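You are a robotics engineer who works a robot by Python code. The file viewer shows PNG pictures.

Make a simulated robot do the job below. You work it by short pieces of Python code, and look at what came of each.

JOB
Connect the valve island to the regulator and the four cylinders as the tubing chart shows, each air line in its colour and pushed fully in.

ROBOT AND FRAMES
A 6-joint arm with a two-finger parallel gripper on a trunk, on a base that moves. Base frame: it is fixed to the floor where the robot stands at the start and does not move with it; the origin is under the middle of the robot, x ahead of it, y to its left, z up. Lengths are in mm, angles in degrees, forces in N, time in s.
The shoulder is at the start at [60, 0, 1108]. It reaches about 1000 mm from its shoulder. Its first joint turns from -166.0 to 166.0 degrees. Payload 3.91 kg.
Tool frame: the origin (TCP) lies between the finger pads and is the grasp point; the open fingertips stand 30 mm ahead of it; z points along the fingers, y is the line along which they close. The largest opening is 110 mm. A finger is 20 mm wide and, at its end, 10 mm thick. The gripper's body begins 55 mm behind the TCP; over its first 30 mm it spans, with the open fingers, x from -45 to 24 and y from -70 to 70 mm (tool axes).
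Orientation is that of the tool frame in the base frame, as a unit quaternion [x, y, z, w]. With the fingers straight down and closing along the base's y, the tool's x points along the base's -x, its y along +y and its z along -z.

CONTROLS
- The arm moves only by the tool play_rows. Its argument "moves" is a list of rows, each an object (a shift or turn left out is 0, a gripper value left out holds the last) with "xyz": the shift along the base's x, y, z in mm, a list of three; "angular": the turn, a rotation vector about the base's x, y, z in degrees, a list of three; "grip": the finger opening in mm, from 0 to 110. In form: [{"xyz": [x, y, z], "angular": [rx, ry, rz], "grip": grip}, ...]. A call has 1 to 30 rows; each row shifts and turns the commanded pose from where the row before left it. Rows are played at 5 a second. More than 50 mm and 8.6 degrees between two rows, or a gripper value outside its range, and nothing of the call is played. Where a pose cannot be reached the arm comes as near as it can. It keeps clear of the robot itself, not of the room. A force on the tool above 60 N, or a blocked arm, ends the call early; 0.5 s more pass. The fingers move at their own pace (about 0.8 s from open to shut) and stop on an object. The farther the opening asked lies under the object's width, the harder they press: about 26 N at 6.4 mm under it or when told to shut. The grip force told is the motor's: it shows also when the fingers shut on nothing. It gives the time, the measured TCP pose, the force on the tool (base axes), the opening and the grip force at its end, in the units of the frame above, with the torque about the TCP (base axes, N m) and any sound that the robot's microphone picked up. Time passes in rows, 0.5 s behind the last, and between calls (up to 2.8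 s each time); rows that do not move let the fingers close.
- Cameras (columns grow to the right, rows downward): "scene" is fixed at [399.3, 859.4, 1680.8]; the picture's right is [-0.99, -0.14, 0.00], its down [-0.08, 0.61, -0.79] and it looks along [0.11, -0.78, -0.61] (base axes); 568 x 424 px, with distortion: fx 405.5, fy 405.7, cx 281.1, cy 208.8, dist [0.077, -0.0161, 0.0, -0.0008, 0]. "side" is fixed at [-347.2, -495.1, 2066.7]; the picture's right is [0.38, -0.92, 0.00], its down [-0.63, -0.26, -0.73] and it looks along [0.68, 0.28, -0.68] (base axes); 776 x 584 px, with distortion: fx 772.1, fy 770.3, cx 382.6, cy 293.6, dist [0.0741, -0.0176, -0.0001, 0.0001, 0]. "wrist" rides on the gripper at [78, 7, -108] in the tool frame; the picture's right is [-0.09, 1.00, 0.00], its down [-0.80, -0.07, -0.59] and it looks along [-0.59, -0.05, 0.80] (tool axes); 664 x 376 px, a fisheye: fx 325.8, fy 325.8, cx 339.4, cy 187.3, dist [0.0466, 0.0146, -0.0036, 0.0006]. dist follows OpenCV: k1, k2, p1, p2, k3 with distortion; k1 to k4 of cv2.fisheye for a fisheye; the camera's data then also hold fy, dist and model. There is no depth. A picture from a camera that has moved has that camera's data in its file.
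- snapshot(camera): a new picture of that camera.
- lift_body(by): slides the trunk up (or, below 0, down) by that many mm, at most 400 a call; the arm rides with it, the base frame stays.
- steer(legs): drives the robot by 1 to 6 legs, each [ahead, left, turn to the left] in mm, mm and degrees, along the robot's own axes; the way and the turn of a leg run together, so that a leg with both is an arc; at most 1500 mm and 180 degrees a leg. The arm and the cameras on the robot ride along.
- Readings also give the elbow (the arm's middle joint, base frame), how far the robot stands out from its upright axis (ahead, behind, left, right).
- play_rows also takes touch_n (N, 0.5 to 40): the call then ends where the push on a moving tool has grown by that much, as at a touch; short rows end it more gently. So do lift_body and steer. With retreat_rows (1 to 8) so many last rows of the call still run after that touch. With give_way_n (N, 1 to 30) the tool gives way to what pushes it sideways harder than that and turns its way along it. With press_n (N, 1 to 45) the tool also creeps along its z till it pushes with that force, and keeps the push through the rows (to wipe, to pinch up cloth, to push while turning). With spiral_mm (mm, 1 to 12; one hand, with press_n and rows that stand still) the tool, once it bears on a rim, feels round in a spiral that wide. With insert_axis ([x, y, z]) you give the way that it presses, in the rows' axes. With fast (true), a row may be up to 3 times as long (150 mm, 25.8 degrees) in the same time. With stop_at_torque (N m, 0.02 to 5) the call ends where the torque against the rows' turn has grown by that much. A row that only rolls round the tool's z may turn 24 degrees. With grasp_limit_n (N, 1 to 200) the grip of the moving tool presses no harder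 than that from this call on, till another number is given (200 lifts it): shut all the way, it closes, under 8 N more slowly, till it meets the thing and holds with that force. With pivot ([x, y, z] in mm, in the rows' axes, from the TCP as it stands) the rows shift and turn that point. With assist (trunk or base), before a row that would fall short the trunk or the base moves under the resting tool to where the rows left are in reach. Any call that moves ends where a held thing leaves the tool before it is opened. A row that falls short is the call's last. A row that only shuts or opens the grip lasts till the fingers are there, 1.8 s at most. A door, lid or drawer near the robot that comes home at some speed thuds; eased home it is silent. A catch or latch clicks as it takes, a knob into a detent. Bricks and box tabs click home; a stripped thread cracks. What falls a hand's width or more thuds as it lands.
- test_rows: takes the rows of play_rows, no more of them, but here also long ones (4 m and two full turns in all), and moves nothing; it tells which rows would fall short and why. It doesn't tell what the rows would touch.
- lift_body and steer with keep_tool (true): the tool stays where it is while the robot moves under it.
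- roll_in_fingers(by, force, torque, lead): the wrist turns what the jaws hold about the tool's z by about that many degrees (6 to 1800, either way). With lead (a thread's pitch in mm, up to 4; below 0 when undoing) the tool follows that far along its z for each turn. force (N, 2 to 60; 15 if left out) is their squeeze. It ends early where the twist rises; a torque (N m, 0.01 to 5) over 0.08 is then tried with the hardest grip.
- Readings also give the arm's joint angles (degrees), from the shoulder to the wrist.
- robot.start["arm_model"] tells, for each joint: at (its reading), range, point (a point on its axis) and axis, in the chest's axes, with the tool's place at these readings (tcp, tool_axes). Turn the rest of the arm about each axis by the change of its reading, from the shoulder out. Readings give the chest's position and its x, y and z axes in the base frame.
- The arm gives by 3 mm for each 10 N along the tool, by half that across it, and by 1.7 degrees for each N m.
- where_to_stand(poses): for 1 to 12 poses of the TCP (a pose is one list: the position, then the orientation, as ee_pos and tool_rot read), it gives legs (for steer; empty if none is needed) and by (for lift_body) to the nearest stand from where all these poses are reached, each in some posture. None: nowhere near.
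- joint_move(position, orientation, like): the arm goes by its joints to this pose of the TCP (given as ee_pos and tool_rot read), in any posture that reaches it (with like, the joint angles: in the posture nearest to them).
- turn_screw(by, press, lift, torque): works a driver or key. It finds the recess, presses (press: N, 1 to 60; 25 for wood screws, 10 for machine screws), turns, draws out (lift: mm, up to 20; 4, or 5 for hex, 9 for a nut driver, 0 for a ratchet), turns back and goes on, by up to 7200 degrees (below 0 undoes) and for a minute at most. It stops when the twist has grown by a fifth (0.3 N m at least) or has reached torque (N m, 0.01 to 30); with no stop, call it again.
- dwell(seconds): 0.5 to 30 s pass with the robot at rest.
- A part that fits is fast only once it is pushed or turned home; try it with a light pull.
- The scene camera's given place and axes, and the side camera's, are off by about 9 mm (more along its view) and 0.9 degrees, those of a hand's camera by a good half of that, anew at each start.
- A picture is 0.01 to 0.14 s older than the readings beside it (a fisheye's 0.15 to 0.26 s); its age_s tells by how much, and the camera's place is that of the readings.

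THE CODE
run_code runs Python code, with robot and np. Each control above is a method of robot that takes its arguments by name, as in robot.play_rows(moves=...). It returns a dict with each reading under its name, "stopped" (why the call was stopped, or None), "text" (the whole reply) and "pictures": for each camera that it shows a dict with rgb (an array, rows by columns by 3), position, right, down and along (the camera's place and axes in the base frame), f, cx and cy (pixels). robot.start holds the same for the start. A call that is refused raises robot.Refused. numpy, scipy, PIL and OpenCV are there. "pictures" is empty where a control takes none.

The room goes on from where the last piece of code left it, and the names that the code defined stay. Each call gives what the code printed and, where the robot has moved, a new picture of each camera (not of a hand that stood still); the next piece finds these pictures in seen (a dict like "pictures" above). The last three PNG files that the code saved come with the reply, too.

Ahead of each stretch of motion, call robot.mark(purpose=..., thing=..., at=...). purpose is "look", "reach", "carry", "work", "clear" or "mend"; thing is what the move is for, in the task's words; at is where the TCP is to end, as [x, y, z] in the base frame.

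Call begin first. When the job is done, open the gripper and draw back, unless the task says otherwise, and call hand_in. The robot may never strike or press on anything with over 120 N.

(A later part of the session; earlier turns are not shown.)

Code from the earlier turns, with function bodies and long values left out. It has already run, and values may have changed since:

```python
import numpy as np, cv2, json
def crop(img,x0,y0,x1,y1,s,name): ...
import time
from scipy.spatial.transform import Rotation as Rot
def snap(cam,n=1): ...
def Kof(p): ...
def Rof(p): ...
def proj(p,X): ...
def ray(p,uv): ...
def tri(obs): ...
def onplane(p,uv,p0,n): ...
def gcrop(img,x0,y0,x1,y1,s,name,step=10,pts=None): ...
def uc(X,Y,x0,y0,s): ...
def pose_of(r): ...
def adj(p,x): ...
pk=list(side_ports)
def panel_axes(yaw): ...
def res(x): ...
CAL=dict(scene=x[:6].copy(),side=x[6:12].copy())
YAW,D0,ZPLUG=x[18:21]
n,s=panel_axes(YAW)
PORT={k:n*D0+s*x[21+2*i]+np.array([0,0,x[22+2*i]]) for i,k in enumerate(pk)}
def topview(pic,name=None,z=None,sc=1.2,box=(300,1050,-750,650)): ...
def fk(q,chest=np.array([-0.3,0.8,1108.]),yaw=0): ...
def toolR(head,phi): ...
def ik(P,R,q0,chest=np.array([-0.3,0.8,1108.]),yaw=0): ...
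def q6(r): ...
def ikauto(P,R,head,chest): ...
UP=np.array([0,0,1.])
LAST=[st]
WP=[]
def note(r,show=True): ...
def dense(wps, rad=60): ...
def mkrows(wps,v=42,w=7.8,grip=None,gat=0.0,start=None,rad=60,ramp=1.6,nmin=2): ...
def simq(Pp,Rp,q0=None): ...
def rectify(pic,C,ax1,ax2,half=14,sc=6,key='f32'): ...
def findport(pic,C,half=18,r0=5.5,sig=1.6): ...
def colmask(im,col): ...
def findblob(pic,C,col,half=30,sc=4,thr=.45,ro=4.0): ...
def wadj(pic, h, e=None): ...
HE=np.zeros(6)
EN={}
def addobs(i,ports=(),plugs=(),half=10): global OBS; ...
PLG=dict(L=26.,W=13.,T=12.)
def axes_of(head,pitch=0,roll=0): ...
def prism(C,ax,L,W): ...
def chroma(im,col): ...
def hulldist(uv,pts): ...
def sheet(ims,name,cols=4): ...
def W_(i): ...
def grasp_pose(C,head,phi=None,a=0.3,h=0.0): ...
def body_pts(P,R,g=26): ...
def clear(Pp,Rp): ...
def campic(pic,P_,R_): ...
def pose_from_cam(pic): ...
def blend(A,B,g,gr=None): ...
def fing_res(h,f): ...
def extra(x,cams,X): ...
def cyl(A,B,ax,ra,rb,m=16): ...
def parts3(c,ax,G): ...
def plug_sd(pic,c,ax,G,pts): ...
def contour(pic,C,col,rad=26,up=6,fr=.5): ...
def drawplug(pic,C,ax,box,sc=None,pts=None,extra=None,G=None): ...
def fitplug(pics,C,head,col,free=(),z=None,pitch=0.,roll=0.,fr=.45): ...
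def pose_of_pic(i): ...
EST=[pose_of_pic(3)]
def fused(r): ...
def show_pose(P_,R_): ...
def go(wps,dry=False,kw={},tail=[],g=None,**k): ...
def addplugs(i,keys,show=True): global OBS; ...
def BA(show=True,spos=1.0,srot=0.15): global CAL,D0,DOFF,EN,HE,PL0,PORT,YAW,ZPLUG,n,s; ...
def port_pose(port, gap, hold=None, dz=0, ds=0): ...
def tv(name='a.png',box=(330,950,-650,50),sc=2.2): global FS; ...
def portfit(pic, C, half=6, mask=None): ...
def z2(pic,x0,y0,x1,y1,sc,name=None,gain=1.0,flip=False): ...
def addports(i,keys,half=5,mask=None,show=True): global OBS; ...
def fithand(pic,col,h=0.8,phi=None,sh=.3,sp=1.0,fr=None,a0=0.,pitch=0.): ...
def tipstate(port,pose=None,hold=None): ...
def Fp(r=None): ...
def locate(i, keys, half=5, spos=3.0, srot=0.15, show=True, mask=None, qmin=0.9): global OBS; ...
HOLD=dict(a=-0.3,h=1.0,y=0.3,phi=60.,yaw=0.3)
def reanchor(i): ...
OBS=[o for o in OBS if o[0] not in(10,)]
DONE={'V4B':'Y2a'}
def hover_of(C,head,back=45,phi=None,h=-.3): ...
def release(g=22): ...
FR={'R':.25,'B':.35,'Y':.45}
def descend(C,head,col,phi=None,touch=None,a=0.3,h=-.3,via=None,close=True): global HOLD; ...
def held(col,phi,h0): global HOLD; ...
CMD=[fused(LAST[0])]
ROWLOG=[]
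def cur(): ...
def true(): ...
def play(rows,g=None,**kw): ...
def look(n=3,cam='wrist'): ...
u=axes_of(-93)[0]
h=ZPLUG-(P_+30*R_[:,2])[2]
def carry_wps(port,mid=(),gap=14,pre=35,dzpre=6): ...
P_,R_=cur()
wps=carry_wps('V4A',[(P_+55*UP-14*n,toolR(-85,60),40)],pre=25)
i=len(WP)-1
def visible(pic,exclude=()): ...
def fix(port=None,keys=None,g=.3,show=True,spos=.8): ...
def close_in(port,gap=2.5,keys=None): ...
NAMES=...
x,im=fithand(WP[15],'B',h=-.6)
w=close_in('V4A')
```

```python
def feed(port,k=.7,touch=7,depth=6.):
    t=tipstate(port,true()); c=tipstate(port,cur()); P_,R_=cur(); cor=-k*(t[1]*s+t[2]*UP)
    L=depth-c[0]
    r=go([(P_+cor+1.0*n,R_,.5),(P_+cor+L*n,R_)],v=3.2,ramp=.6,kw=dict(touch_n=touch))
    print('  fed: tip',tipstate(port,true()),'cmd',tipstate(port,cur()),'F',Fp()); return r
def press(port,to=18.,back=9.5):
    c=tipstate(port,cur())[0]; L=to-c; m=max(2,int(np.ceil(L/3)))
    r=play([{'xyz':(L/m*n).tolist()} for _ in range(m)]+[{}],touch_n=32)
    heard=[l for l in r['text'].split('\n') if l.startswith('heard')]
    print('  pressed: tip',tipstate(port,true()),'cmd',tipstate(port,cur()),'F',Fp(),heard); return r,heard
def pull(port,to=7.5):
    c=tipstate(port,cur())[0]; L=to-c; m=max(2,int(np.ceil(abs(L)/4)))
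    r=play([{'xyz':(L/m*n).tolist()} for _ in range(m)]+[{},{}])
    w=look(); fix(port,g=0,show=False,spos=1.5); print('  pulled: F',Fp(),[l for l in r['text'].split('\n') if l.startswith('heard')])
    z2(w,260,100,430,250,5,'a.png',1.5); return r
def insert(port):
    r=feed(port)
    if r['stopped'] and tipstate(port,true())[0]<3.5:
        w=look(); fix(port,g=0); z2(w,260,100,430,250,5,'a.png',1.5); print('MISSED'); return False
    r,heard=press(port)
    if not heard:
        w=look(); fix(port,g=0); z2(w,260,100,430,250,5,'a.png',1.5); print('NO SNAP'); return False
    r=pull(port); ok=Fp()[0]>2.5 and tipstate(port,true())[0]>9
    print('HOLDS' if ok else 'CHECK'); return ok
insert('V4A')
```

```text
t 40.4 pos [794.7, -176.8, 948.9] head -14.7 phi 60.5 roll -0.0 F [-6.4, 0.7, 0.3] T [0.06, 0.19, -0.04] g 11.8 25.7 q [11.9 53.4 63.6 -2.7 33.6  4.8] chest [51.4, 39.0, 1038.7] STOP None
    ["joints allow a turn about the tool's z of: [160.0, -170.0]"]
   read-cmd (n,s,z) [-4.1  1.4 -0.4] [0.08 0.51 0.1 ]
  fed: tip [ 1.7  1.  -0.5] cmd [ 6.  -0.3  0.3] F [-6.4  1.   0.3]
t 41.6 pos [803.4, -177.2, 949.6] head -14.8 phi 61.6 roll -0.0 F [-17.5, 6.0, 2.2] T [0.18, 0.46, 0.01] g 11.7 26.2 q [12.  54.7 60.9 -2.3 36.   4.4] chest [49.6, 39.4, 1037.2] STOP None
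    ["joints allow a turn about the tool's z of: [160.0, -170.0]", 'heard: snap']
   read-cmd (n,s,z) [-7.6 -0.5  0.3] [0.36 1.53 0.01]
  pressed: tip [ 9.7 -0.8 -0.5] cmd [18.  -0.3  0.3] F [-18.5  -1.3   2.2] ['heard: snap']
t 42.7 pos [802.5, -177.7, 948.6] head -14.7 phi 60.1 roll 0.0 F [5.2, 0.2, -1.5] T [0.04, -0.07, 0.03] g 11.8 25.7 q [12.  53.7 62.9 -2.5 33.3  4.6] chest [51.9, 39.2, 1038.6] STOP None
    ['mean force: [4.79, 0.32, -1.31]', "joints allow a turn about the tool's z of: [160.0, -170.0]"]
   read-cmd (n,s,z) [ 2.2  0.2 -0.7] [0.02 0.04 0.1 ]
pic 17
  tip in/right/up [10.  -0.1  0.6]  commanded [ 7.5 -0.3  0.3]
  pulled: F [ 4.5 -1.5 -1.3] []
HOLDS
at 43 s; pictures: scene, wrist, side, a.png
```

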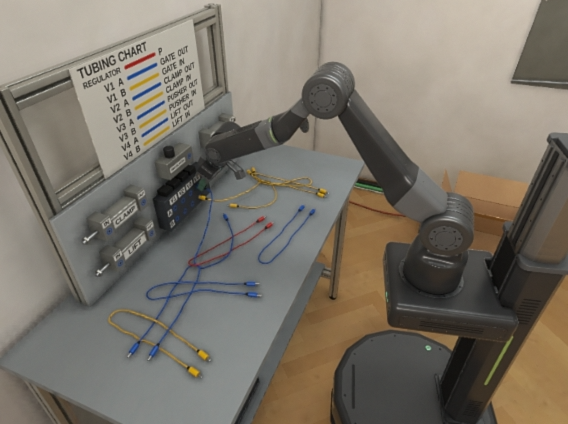

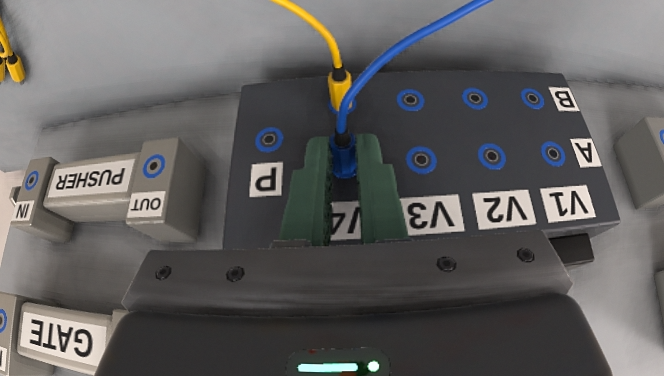

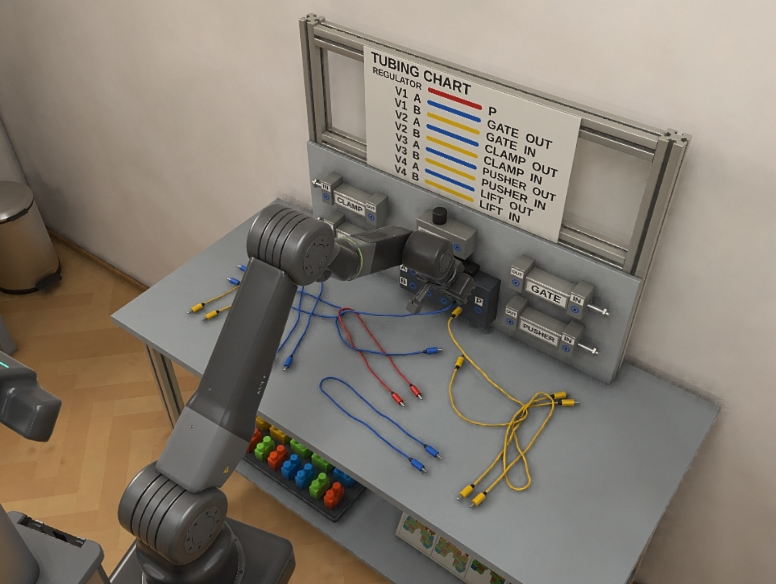

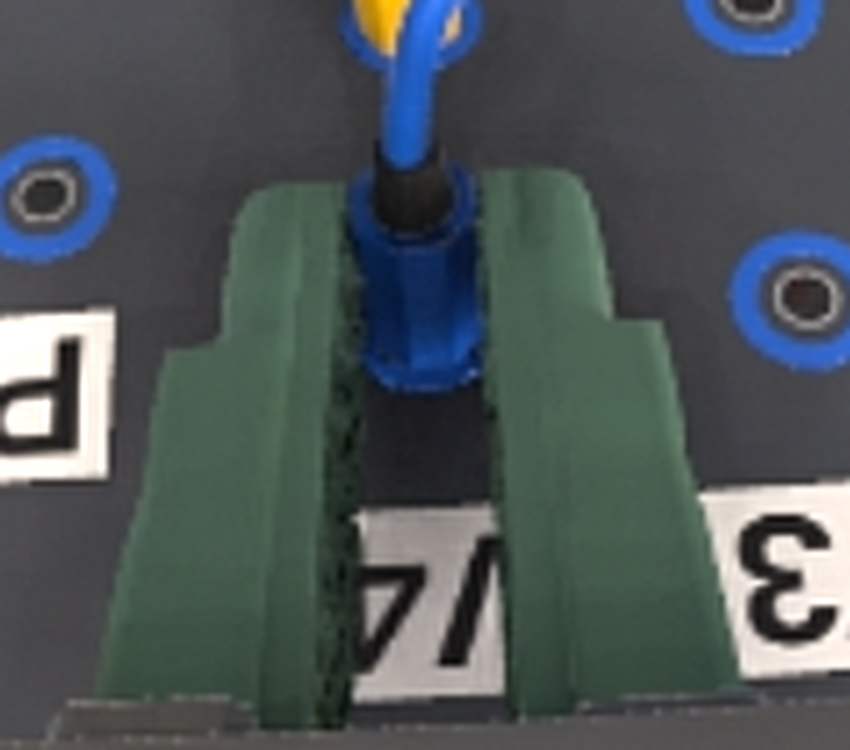

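```python
DONE['V4A']='B3a'
def tv(name='a.png',box=(330,1000,-620,480),sc=1.45,name2=None):
    global FS
    FS={c:look(4,c) for c in('side','scene')}
    topview(FS['side'],name,box=box,sc=sc)
    if name2: topview(FS['scene'],name2,box=box,sc=sc)
tv(name2='b.png')
```

```text
at 43 s; pictures: a.png, b.png
```

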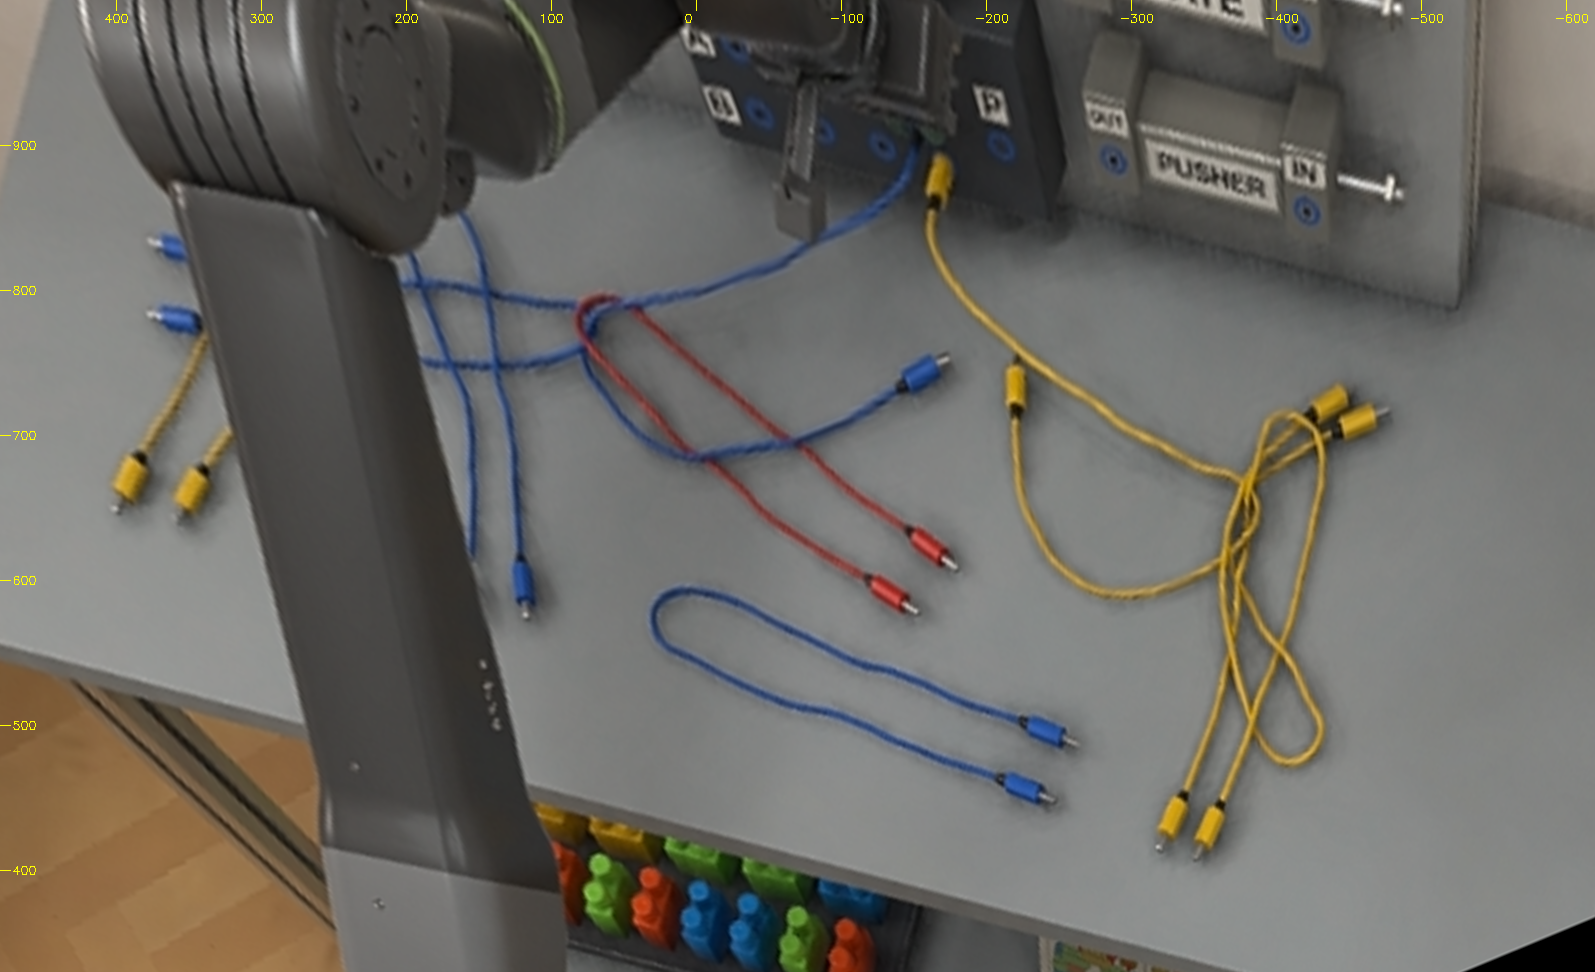

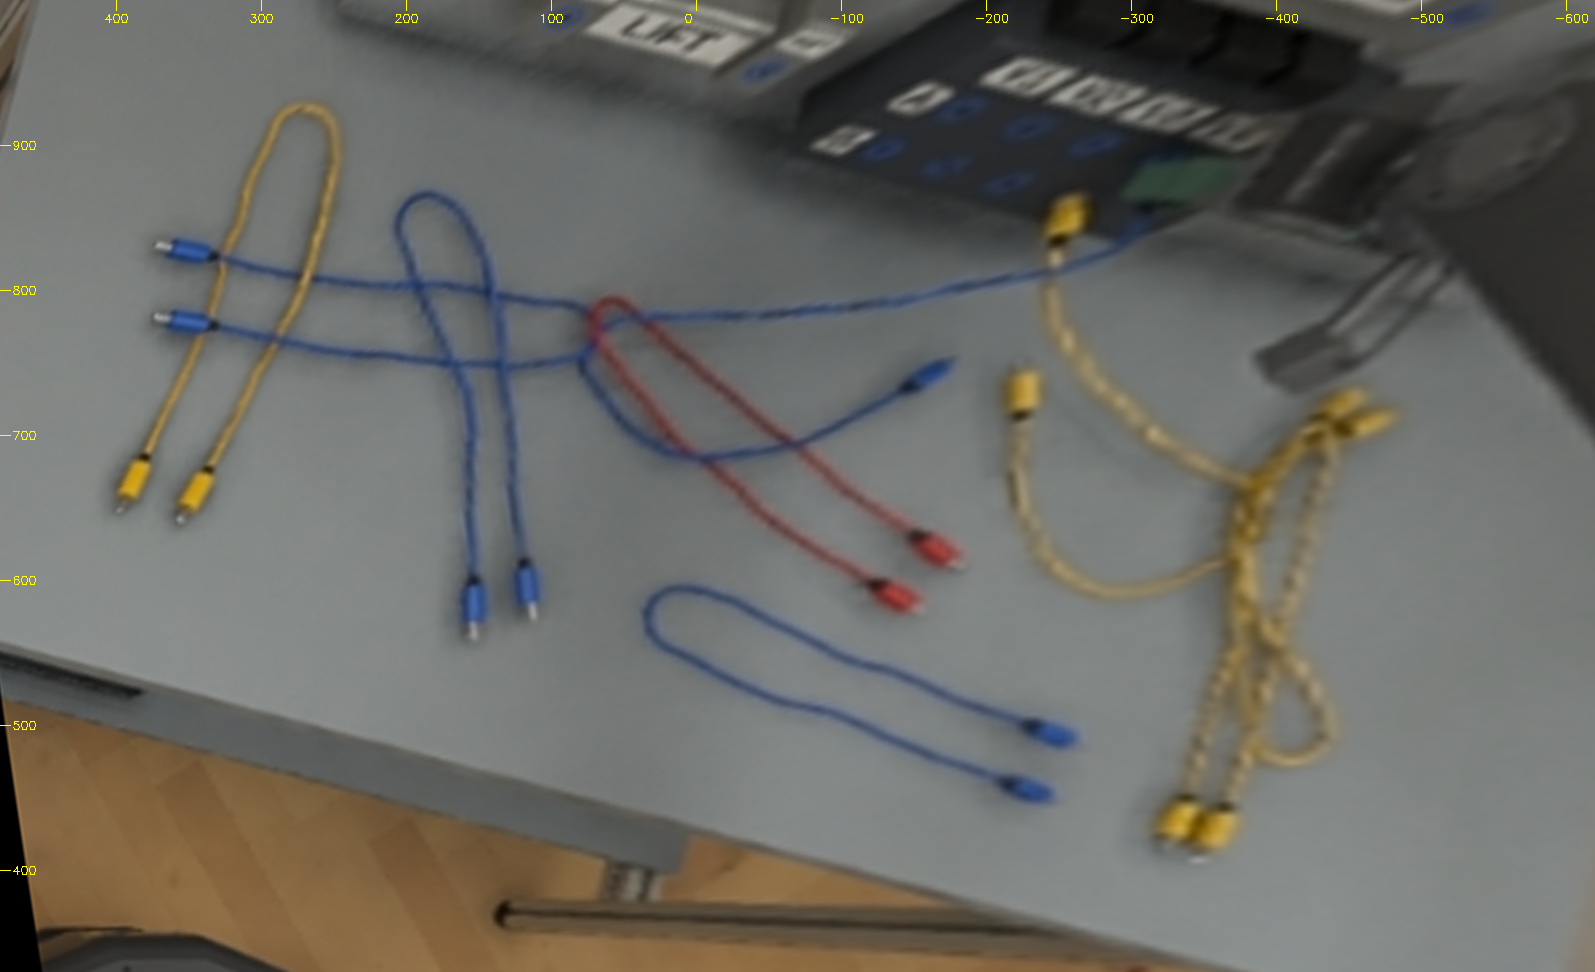

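```python
def rough(xy,head,col,cams=('side',),show=True):
    f=fitplug([FS[c] for c in cams],np.r_[xy,ZPLUG],head,col,fr={'R':.35,'B':.4,'Y':.5}[col])
    print('rough',f['C'].round(1),round(f['head'],1),round(f['rms'],2)); return f
def to_hover(C,head,thing,mid=(),phi=None,back=45,grip=None,out=50,v=38,dry=False,rel=True):
    Ph,Rh=hover_of(C,head,back,phi); P_,R_=cur()
    wps=([(P_-out*R_[:,2],R_,25)] if out else [])+list(mid)+[(Ph-30*Rh[:,2],Rh,30),(Ph,Rh)]
    go(wps,dry=True,v=v)
    if dry: return
    if rel: release()
    robot.mark(purpose='reach',thing=thing,at=grasp_pose(C,head,phi)[0].round().tolist())
    go(wps,v=v,tail=[{}],grip=grip,gat=.4)
    return look()
def fine(C,head,col,keys=None,free=()):
    i=len(WP)-1; keys=visible(W_(i)) if keys is None else keys
    if keys:
        try: fix(keys=keys,g=.2)
        except Exception as e: print('no fix',e); EN.pop(i,None)
    w=W_(i); f=fitplug([w],C,head,col,fr=FR[col],free=free); print('fine',f['x'].round(1),'rms %.2f'%f['rms'],'moved',(f['C']-C).round(1))
    sheet(f['ims']+[z2(w,220,40,470,250,3,None,1.2)],'a.png'); return f
f=rough((742,-157),-57,'B')
w=to_hover(f['C'],f['head'],'blue air line for LIFT OUT, second end')
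f=fine(f['C'],f['head'],'B')
```

```text
rough [ 738.1 -155.4  828.2] -58.2 0.46
9 rows; q min [  3.  47.  64. -48.  30.   5.   0.] max [12. 54. 85. -3. 34. 93.  0.] end [  3.  53.  84. -48.  34.  93.   0.] dq [ 2.  4.  5. 10.  3. 17.  0.] clear of face plane 9, lowest 39.7 over table
released 21.8 [1.2 0.7 0.2]
t 46.4 pos [718.0, -124.1, 893.0] head -58.1 phi 60.0 roll -0.1 F [-0.8, 0.6, 0.2] T [-0.04, -0.03, -0.01] g 21.8 0.0 q [  3.4  52.8  84.3 -47.1  33.8  92.6] chest [51.2, 40.8, 1037.6] STOP None
    ["joints allow a turn about the tool's z of: [80.0, -260.0]"]
   read-cmd (n,s,z) [-0.4  0.5  0.1] [-0.01  0.06  0.13]
pic 18
  V1A ds -0.29 dz -0.24 q 0.99;  V1B ds -0.23 dz -0.25 q 0.98;  V2B ds -0.20 dz -0.22 q 0.97;  V3B ds -0.20 dz -0.17 q 0.96;
  e [0.08 0.17 0.13] [ 0.02 -0.03 -0.02] rms 0.09 pos [ 718.1 -124.2  893.1] head -58.1 phi 60.0 roll -0.0
fine [ 738.3 -153.2  -58.3] rms 0.58 moved [0.2 2.1 0. ]
at 46 s; pictures: scene, wrist, side, a.png
```

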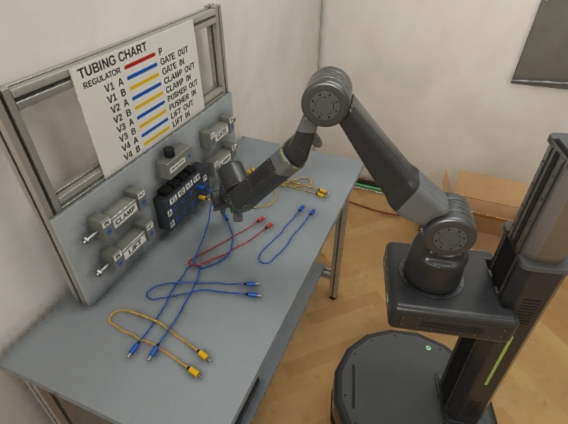

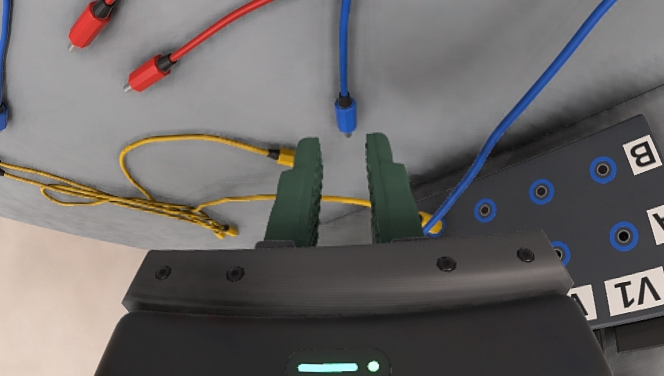

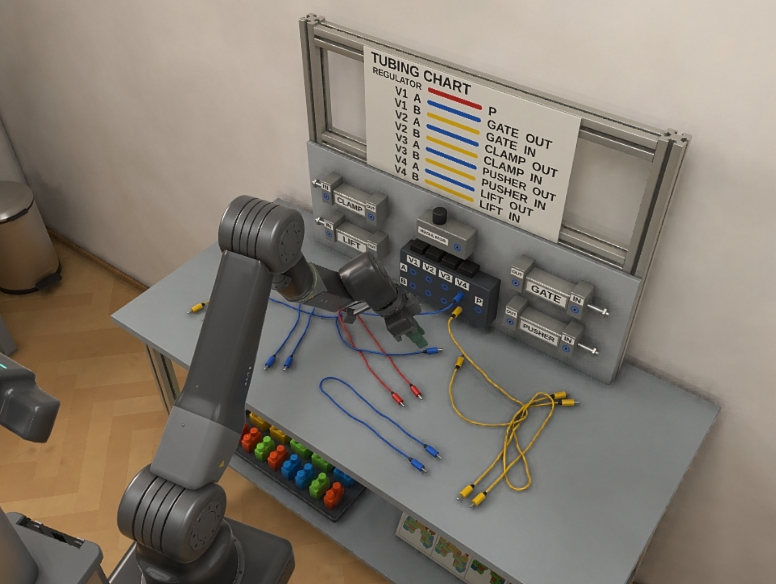

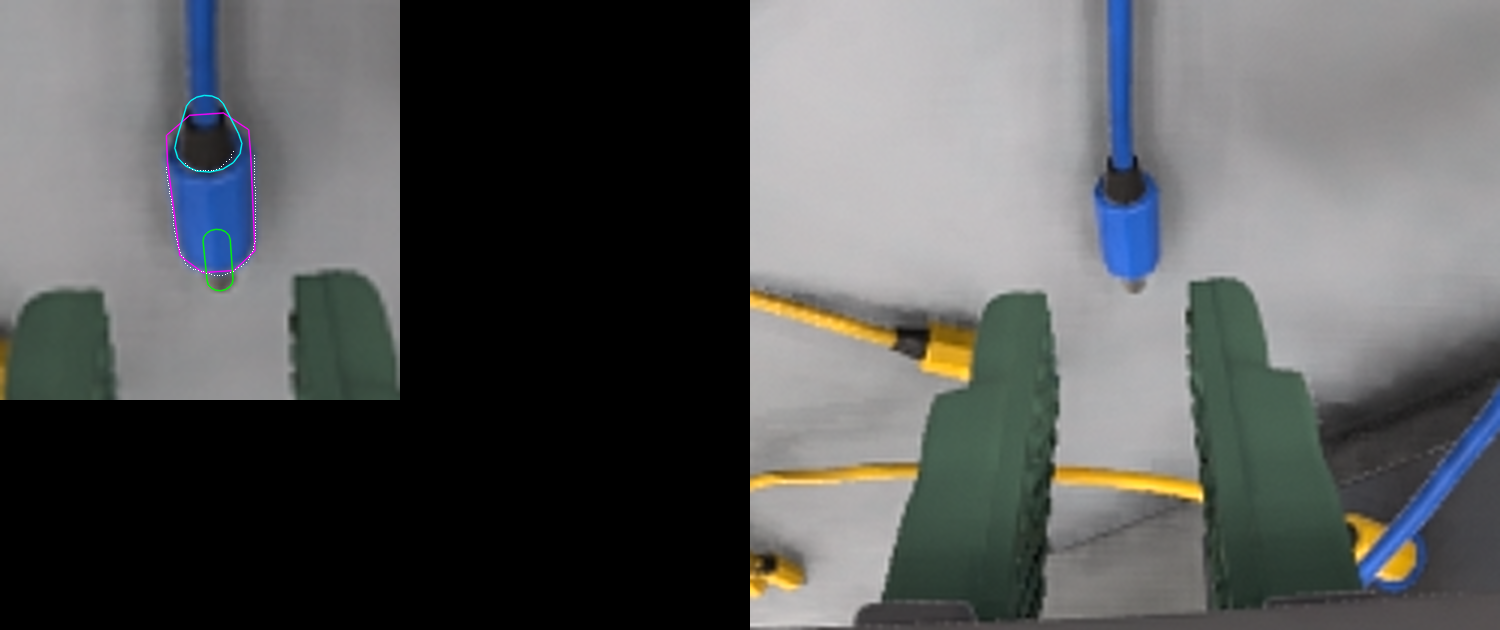

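```python
def held(col,phi,h0):
    global HOLD
    w=look(); i=len(WP)-1; keys=visible(w)
    if keys:
        try: fix(keys=keys,g=0,spos=.6,show=False)
        except Exception as e: EN.pop(i,None); print('no fix')
    P_,R_=true(); h=ZPLUG-(P_+30*R_[:,2])[2]; print('h by plan %.1f by pose %.1f'%(h0,h),keys)
    phi_t=np.degrees(np.arcsin(-R_[2,2]))
    x,im=fithand(w,col,h=h,phi=phi); HOLD=dict(a=x[0],h=x[2],y=0.,phi=phi,yaw=0.,col=col,x0=x,pic=i)
    sheet([im,z2(w,260,90,430,250,3,None,1.3)],'a.png')
descend(f['C'],f['head'],'B',a=-1.0,h=0);
```

```text
t 48.5 pos [730.1, -138.7, 855.4] head -58.1 phi 60.1 roll -0.1 F [0.3, -0.6, 0.7] T [0.01, -0.03, 0.0] g 11.5 26.1 q [  5.1  57.9  81.6 -50.   31.3  94.6] chest [51.4, 40.7, 1037.5] STOP None
    ['mean force: [-0.04, 0.14, -0.08]', "joints allow a turn about the tool's z of: [80.0, -260.0]"]
   read-cmd (n,s,z) [-0.1 -0.9  1.2] [0.04 0.15 0.2 ]
pic 19
h by plan 0.0 by pose -1.3 ['V1B']
in hand: a 0.42 y -0.05 h -1.34 yaw 0.4 pitch 2.1  rms 0.52 n 171
at 49 s; pictures: scene, wrist, side, a.png
```

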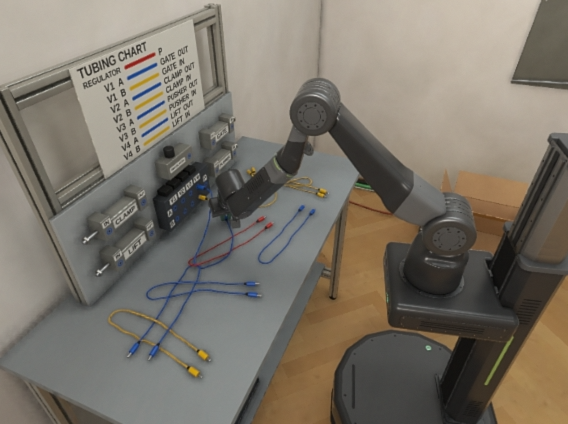

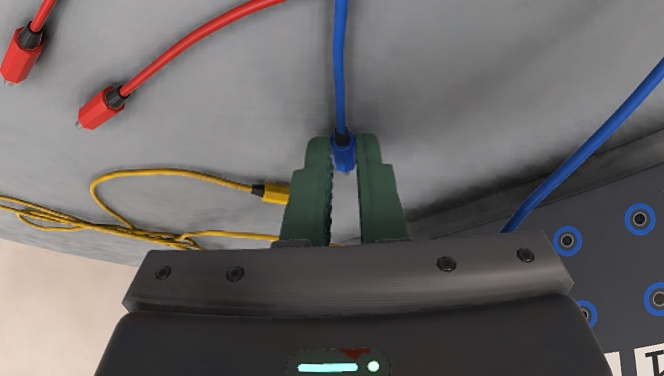

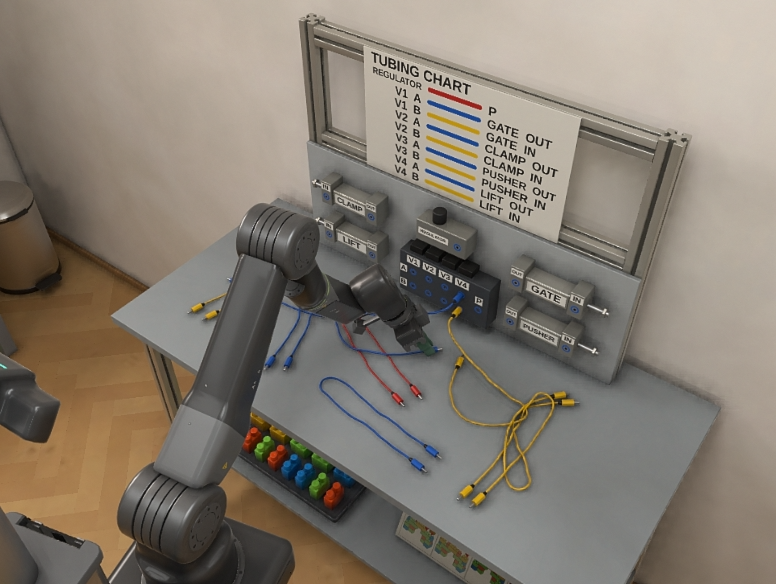

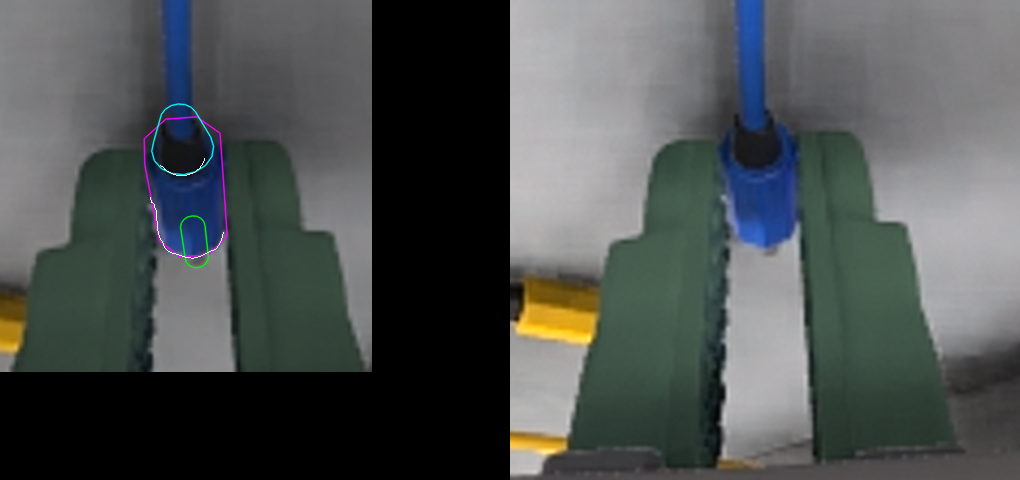

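```python
def carry(port,mid,thing,v=36,pre=35,dzpre=8,gap=14,dry=False,kw={}):
    wps=carry_wps(port,mid,gap=gap,pre=pre,dzpre=dzpre)
    go(wps,dry=True,v=v)
    if dry: return
    robot.mark(purpose='carry',thing=thing+' to '+NAMES[port],at=port_pose(port,-12)[0].round().tolist())
    r=go(wps,v=v,tail=[{}],kw=kw)
    w=look(); x,im=fithand(w,HOLD['col'],h=HOLD['h'],phi=HOLD['phi'],a0=HOLD['a'])
    sheet([im,z2(WP[HOLD['pic']],300,110,390,200,5,None,1.5),z2(w,300,110,390,200,5,None,1.5)],'a.png')
    try: fix(port,g=.3)
    except Exception as e: print('no fix',e)
    return w
P_,R_=cur()
w=carry('LO',[(P_+70*UP-5*n-10*s,toolR(-52,60),50)],'blue air line',pre=45,dzpre=12)
```

```text
11 rows; q min [-11.  49.  63. -51.  31.  40.   0.] max [  5.  58.  83. -22.  35.  95.   0.] end [-10.  56.  63. -22.  35.  40.   0.] dq [3. 4. 7. 4. 2. 7. 0.] clear of face plane 30, lowest 1.2 over table
t 51.1 pos [839.7, 59.6, 940.4] head -14.4 phi 60.0 roll -0.1 F [0.0, 0.0, -0.5] T [0.02, 0.01, -0.01] g 11.5 26.4 q [ -9.6  55.8  63.7 -21.4  34.4  39.1] chest [51.2, 39.8, 1036.9] STOP None
    ["joints allow a turn about the tool's z of: [130.0, -210.0]"]
   read-cmd (n,s,z) [-1.8  1.9 -0.4] [-0.07 -0.03  0.43]
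pic 20
in hand: a 2.56 y -0.42 h -1.85 yaw 0.1 pitch 2.5  rms 1.12 n 151
  LI ds 2.11 dz -0.12 q 0.96;  LO ds 0.53 dz -0.58 q 0.81;  V1A ds -0.81 dz -0.89 q 0.97;  V2A ds -1.41 dz -0.91 q 0.95;  V3A ds -2.03 dz -1.05 q 0.93;  V1B ds -1.09 dz -0.24 q 0.95;  V2B ds -1.65 dz -0.37 q 0.93;  V3B ds -2.31 dz -0.48 q 0.89;  P ds -3.43 dz -1.46 q 0.41;
  e [-2.29 -0.57  1.4 ] [-0.13  0.02  0.02] rms 0.3 pos [838.1  60.9 941.9] head -14.5 phi 59.9 roll -0.2
  tip in/right/up [-17.7   0.9   1.2]  commanded [-15.3   0.5   0.3]
at 51 s; pictures: scene, wrist, side, a.png
```

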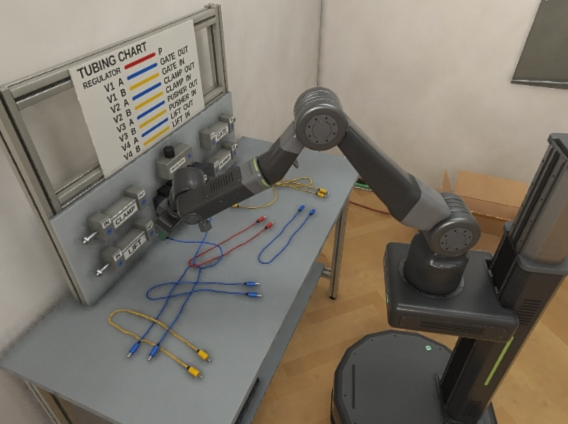

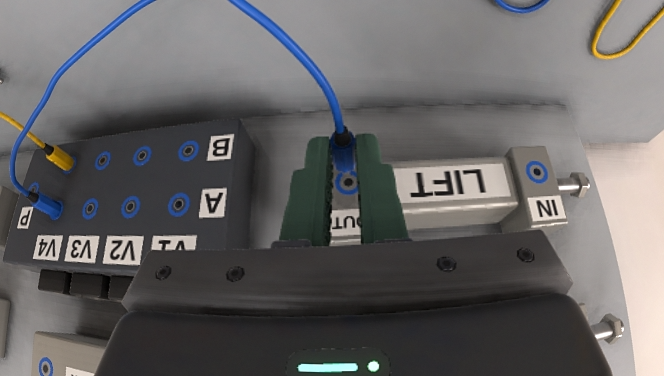

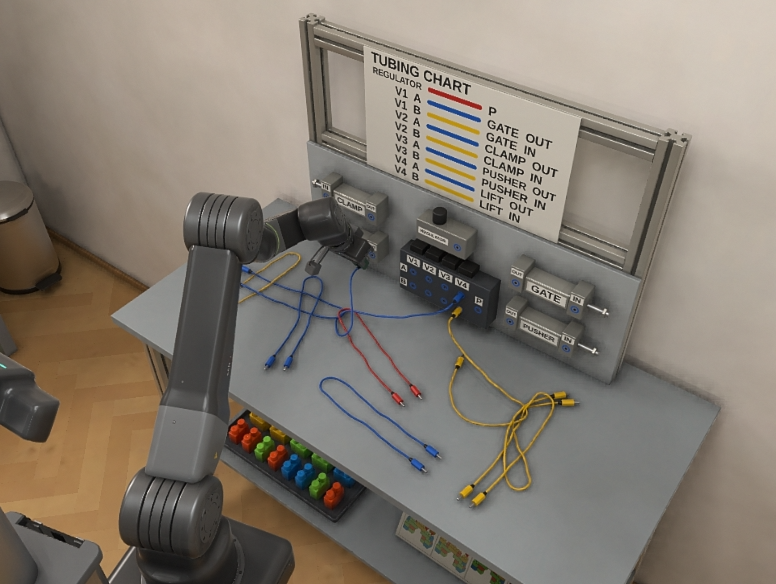

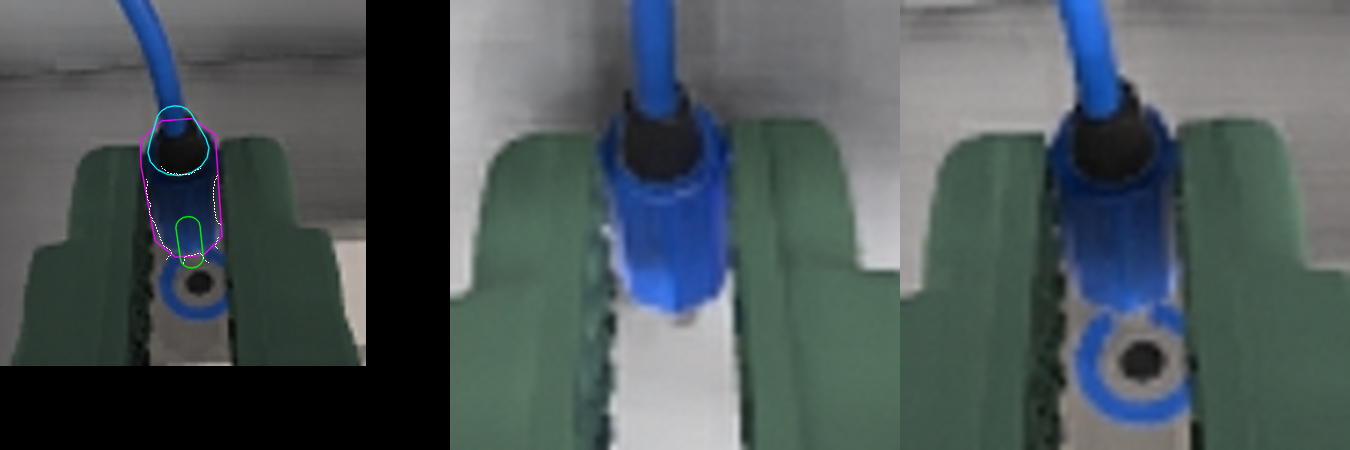

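```python
w=look(); fix('LO',g=0)
print(WP[-1]['raw'][1][0],WP[-2]['raw'][1][0],np.abs(WP[-1]['f32']-WP[-2]['f32']).mean())
```

```text
pic 21
  LI ds 0.10 dz 0.01 q 0.96;  V1A ds 0.14 dz -0.07 q 0.97;  V2A ds 0.04 dz -0.01 q 0.95;  V3A ds -0.11 dz -0.05 q 0.93;  V1B ds -0.06 dz 0.08 q 0.95;  V2B ds -0.13 dz 0.04 q 0.93;  V3B ds -0.32 dz 0.05 q 0.89;  P ds -0.53 dz -0.52 q 0.41;
  e [-0.04 -0.18  0.09] [-0.01  0.03 -0.02] rms 0.21 pos [838.   61.1 942. ] head -14.5 phi 60.0 roll -0.2
  tip in/right/up [-17.7   0.8   1.2]  commanded [-15.3   0.5   0.3]
[839.09820279  60.20798628 943.24157459] [839.09820279  60.20798628 943.24157459] 3.1639260944487164
at 51 s; pictures: none, as the robot has not moved
```

```python
def target_obs(i,port):
    global OBS
    w=W_(i); R=toolR(0,HOLD['phi']); pc=wadj(campic(WP[i],-30*R[:,2],R),HE)
    V=np.r_[prism(np.array([HOLD['a'],0,HOLD['h']]),axes_of(0),PLG['L']+1,PLG['W']+2),parts3(np.array([HOLD['a'],0,HOLD['h']]),axes_of(0),PLG)[2]]; uvh=proj(pc,V)
    def mask(A,B):
        X=PORT[port]+A.reshape(-1,1)*s-B.reshape(-1,1)*UP
        return (hulldist(uvh,proj(w,X))>1.0).reshape(A.shape)
    uv,X,q,v=portfit(w,PORT[port],3,mask=mask); d=X-PORT[port]; print('  target',port,'ds %.2f dz %.2f q %.2f'%(d@s,d[2],q))
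    if q>.9: OBS=[o for o in OBS if o[:2]!=(i,port)]+[(i,port,uv)]
    return v,np.array([d@s,d[2]]),q
v,d,q=target_obs(20,'LO')
keep={0,1,2,3,4,6,8,11,12,15,16,18,20}
OBS=[o for o in OBS if o[0] in keep]
for j in(12,15,16,18,20): reanchor(j)
t0=time.time(); BA(spos=.8); print(time.time()-t0)
EST[0]=pose_of_pic(20); print(tipstate('LO',true()),tipstate('LO',cur()))
v,d,q=target_obs(20,'LO')
x,_=fithand(WP[19],'B',h=HOLD['h']); HOLD['a']=x[0]
for k in pk: print(k,round(PORT[k]@s-PORT['V1A']@s,1),round(PORT[k][2]-ZPLUG,1),end=' | ')
w=close_in('LO')
sheet([v,z2(w,260,100,430,250,4,None,1.5)],'a.png')
```

```text
target LO ds 0.17 dz -0.03 q 0.98
rms {'prior': 0.75, 'side': 0.58, 'scene': 0.86, 0: 0.49, 1: 0.38, 2: 0.31, 4: 0.24, 3: 0.77, 6: 0.13, 8: 0.11, 11: 0.2, 12: 0.13, 15: 0.17, 16: 0.18, 18: 0.15, 20: 0.29, 'grid': 0.18, 'ft': 0.31, 'extra': 0.56}
HE [-2.04 -0.84 -5.85 -0.13 -0.06  0.53] +- [0.26 0.42 0.5  0.08 0.08 0.06]
yaw,D0,zplug,doff [-14.89 851.66 828.64  -0.13  -0.46] [0.09 0.46 0.56 0.21 0.59]
 noise 6 [ 0.22 -0.03 -0.53 -0.04  0.07  0.04]
 noise 8 [ 0.53 -0.72  0.33 -0.03 -0.04 -0.  ]
 noise 11 [ 0.1  -0.91  0.2  -0.04  0.01  0.  ]
 noise 12 [ 0.44  0.8  -0.22  0.01  0.    0.06]
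 noise 15 [-1.67 -0.67  0.11 -0.06  0.04  0.03]
 noise 16 [ 1.06 -0.3  -0.89 -0.    0.07  0.02]
 noise 18 [ 0.37 -0.53  0.03 -0.02 -0.02 -0.03]
 noise 20 [-0.79  0.86  0.4  -0.11  0.08 -0.04]
V4B [ 831.9 -185.8  880.9] [1.19 0.55]
10.655213117599487
[-17.3   0.7   0.9] [-15.5   0.1  -0.1]
  target LO ds 0.03 dz -0.02 q 0.98
in hand: a 0.66 y -0.08 h -1.39 yaw 0.3 pitch 2.3  rms 0.51 n 171
CI -242.8 195.2 | CO -114.8 195.1 | LI -242.8 85.3 | LO -114.8 85.3 | REG 107.7 218.0 | V1A 0.0 94.2 | V2A 42.0 94.2 | V3A 83.9 94.2 | V4A 125.9 94.2 | V1B 0.0 52.3 | V2B 42.0 52.3 | V3B 84.0 52.2 | V4B 125.9 52.3 | P 169.9 74.2 | GO 246.8 195.1 | GI 374.7 195.2 | PO 246.8 85.3 | PI 374.7 85.3 | t 52.4 pos [853.6, 58.7, 940.8] head -15.0 phi 59.9 roll -0.1 F [-0.7, 0.4, 0.5] T [-0.04, -0.02, 0.04] g 11.5 26.2 q [ -9.4  57.4  60.4 -20.7  36.2  38.4] chest [51.2, 39.9, 1036.8] STOP None
    ["joints allow a turn about the tool's z of: [130.0, -210.0]"]
   read-cmd (n,s,z) [ 0.5 -1.1 -0.4] [-0.14 -0.02 -0.13]
pic 22
  LI ds -1.18 dz 0.36 q 0.99;  V1A ds -1.68 dz 0.36 q 0.97;  V2A ds -1.86 dz 0.36 q 0.95;  V3A ds -2.03 dz 0.40 q 0.93;  V1B ds -1.80 dz 0.53 q 0.95;  V2B ds -2.02 dz 0.58 q 0.94;  V3B ds -2.23 dz 0.53 q 0.89;  P ds -2.89 dz 0.01 q 0.29;
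  e [-0.29  0.93 -0.07] [-0.03  0.05 -0.1 ] rms 0.16 pos [852.8  57.5 940.7] head -15.1 phi 60.0 roll -0.1
  tip in/right/up [-2.4  0.5 -0.5]  commanded [-2.4 -0.2 -0.1]
at 52 s; pictures: scene, wrist, side, a.png
```

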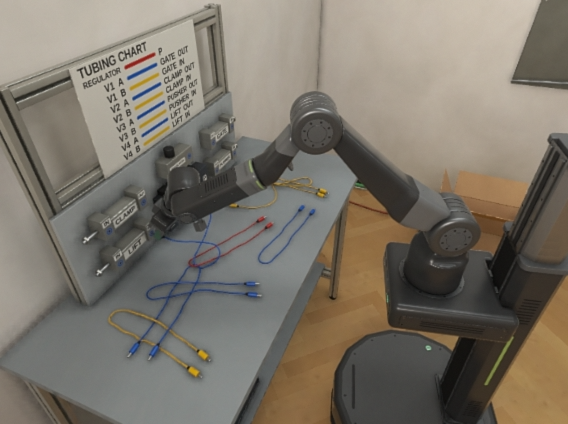

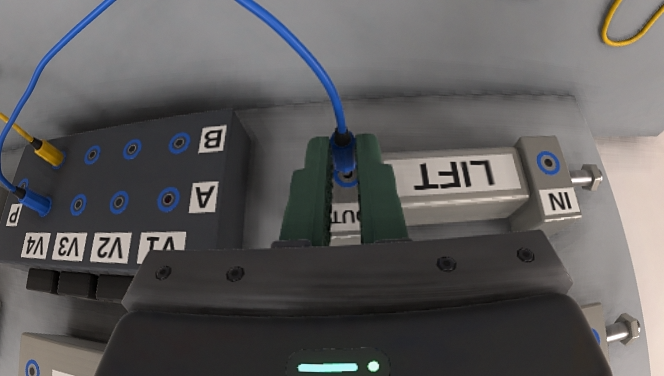

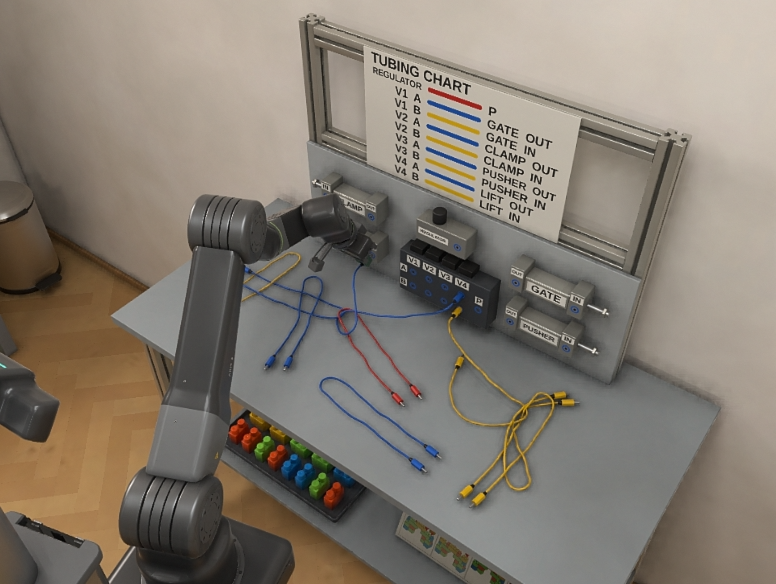

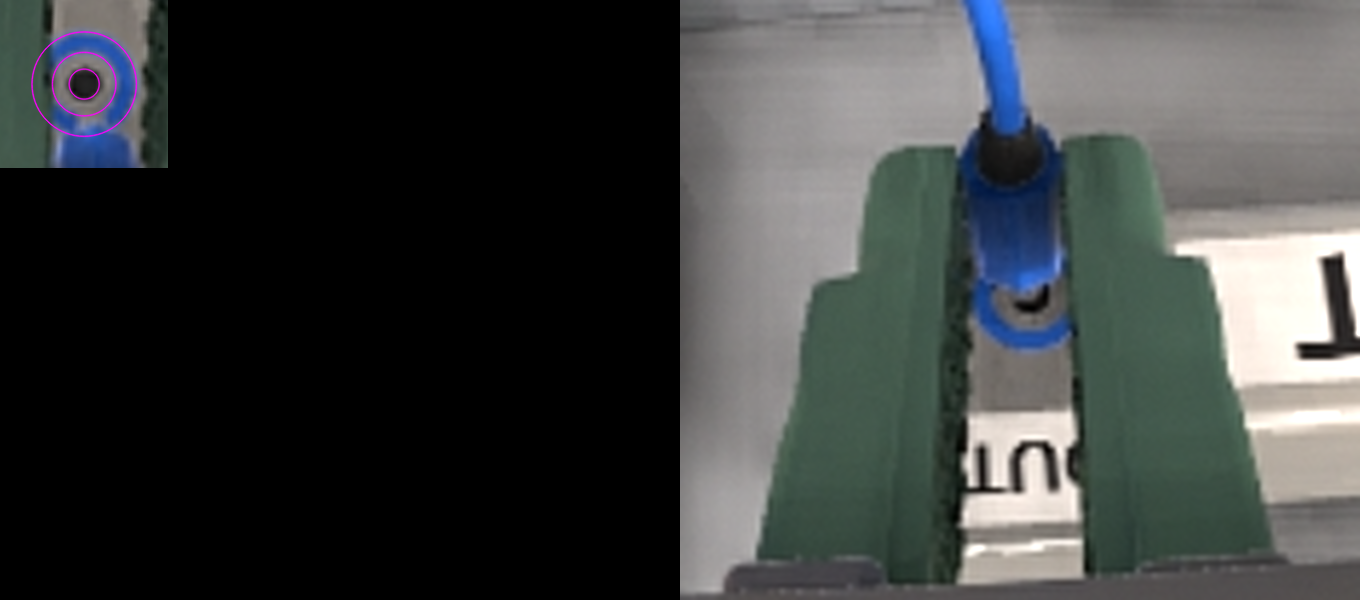

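```python
if insert('LO'): DONE['LO']='B3b'
tv('b.png',name2='c.png')
```

```text
t 54.0 pos [858.6, 56.9, 942.1] head -15.2 phi 60.3 roll -0.0 F [-1.1, 0.7, -0.2] T [0.01, 0.05, -0.01] g 11.4 25.8 q [ -9.2  58.1  58.4 -19.7  37.6  37.3] chest [51.2, 39.9, 1036.8] STOP stopped in row 4: the force on the tool changed by as much as was asked; the commanded pose now lies on the row's line, as far along as the tool got
    ["joints allow a turn about the tool's z of: [130.0, -210.0]", "stopped in row 4: the force on the tool changed by as much as was asked; the commanded pose now lies on the row's line, as far along as the tool got"]
   read-cmd (n,s,z) [ 0.  -0.1  0.6] [ 0.1   0.29 -0.3 ]
  fed: tip [ 3.2 -0.5  0.6] cmd [ 3.3 -0.5  0.3] F [-1.2 -0.4 -0.2]
pic 23
  LI ds -0.88 dz -1.09 q 0.99;  V1A ds 0.61 dz -2.07 q 0.96;  V2A ds 0.97 dz -2.25 q 0.95;  V3A ds 1.31 dz -2.40 q 0.92;  V1B ds 0.33 dz -2.31 q 0.95;  V2B ds 0.66 dz -2.50 q 0.93;  V3B ds 0.96 dz -2.67 q 0.88;  P ds 1.55 dz -3.50 q 0.25;
  e [0.81 0.18 0.88] [-0.21 -0.03  0.07] rms 0.24 pos [859.4  56.4 943.1] head -15.1 phi 60.2 roll -0.2
  tip in/right/up [ 4.1 -0.2  1.7]  commanded [ 3.3 -0.5  0.3]
MISSED
at 54 s; pictures: scene, wrist, side, a.png, b.png, c.png
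```

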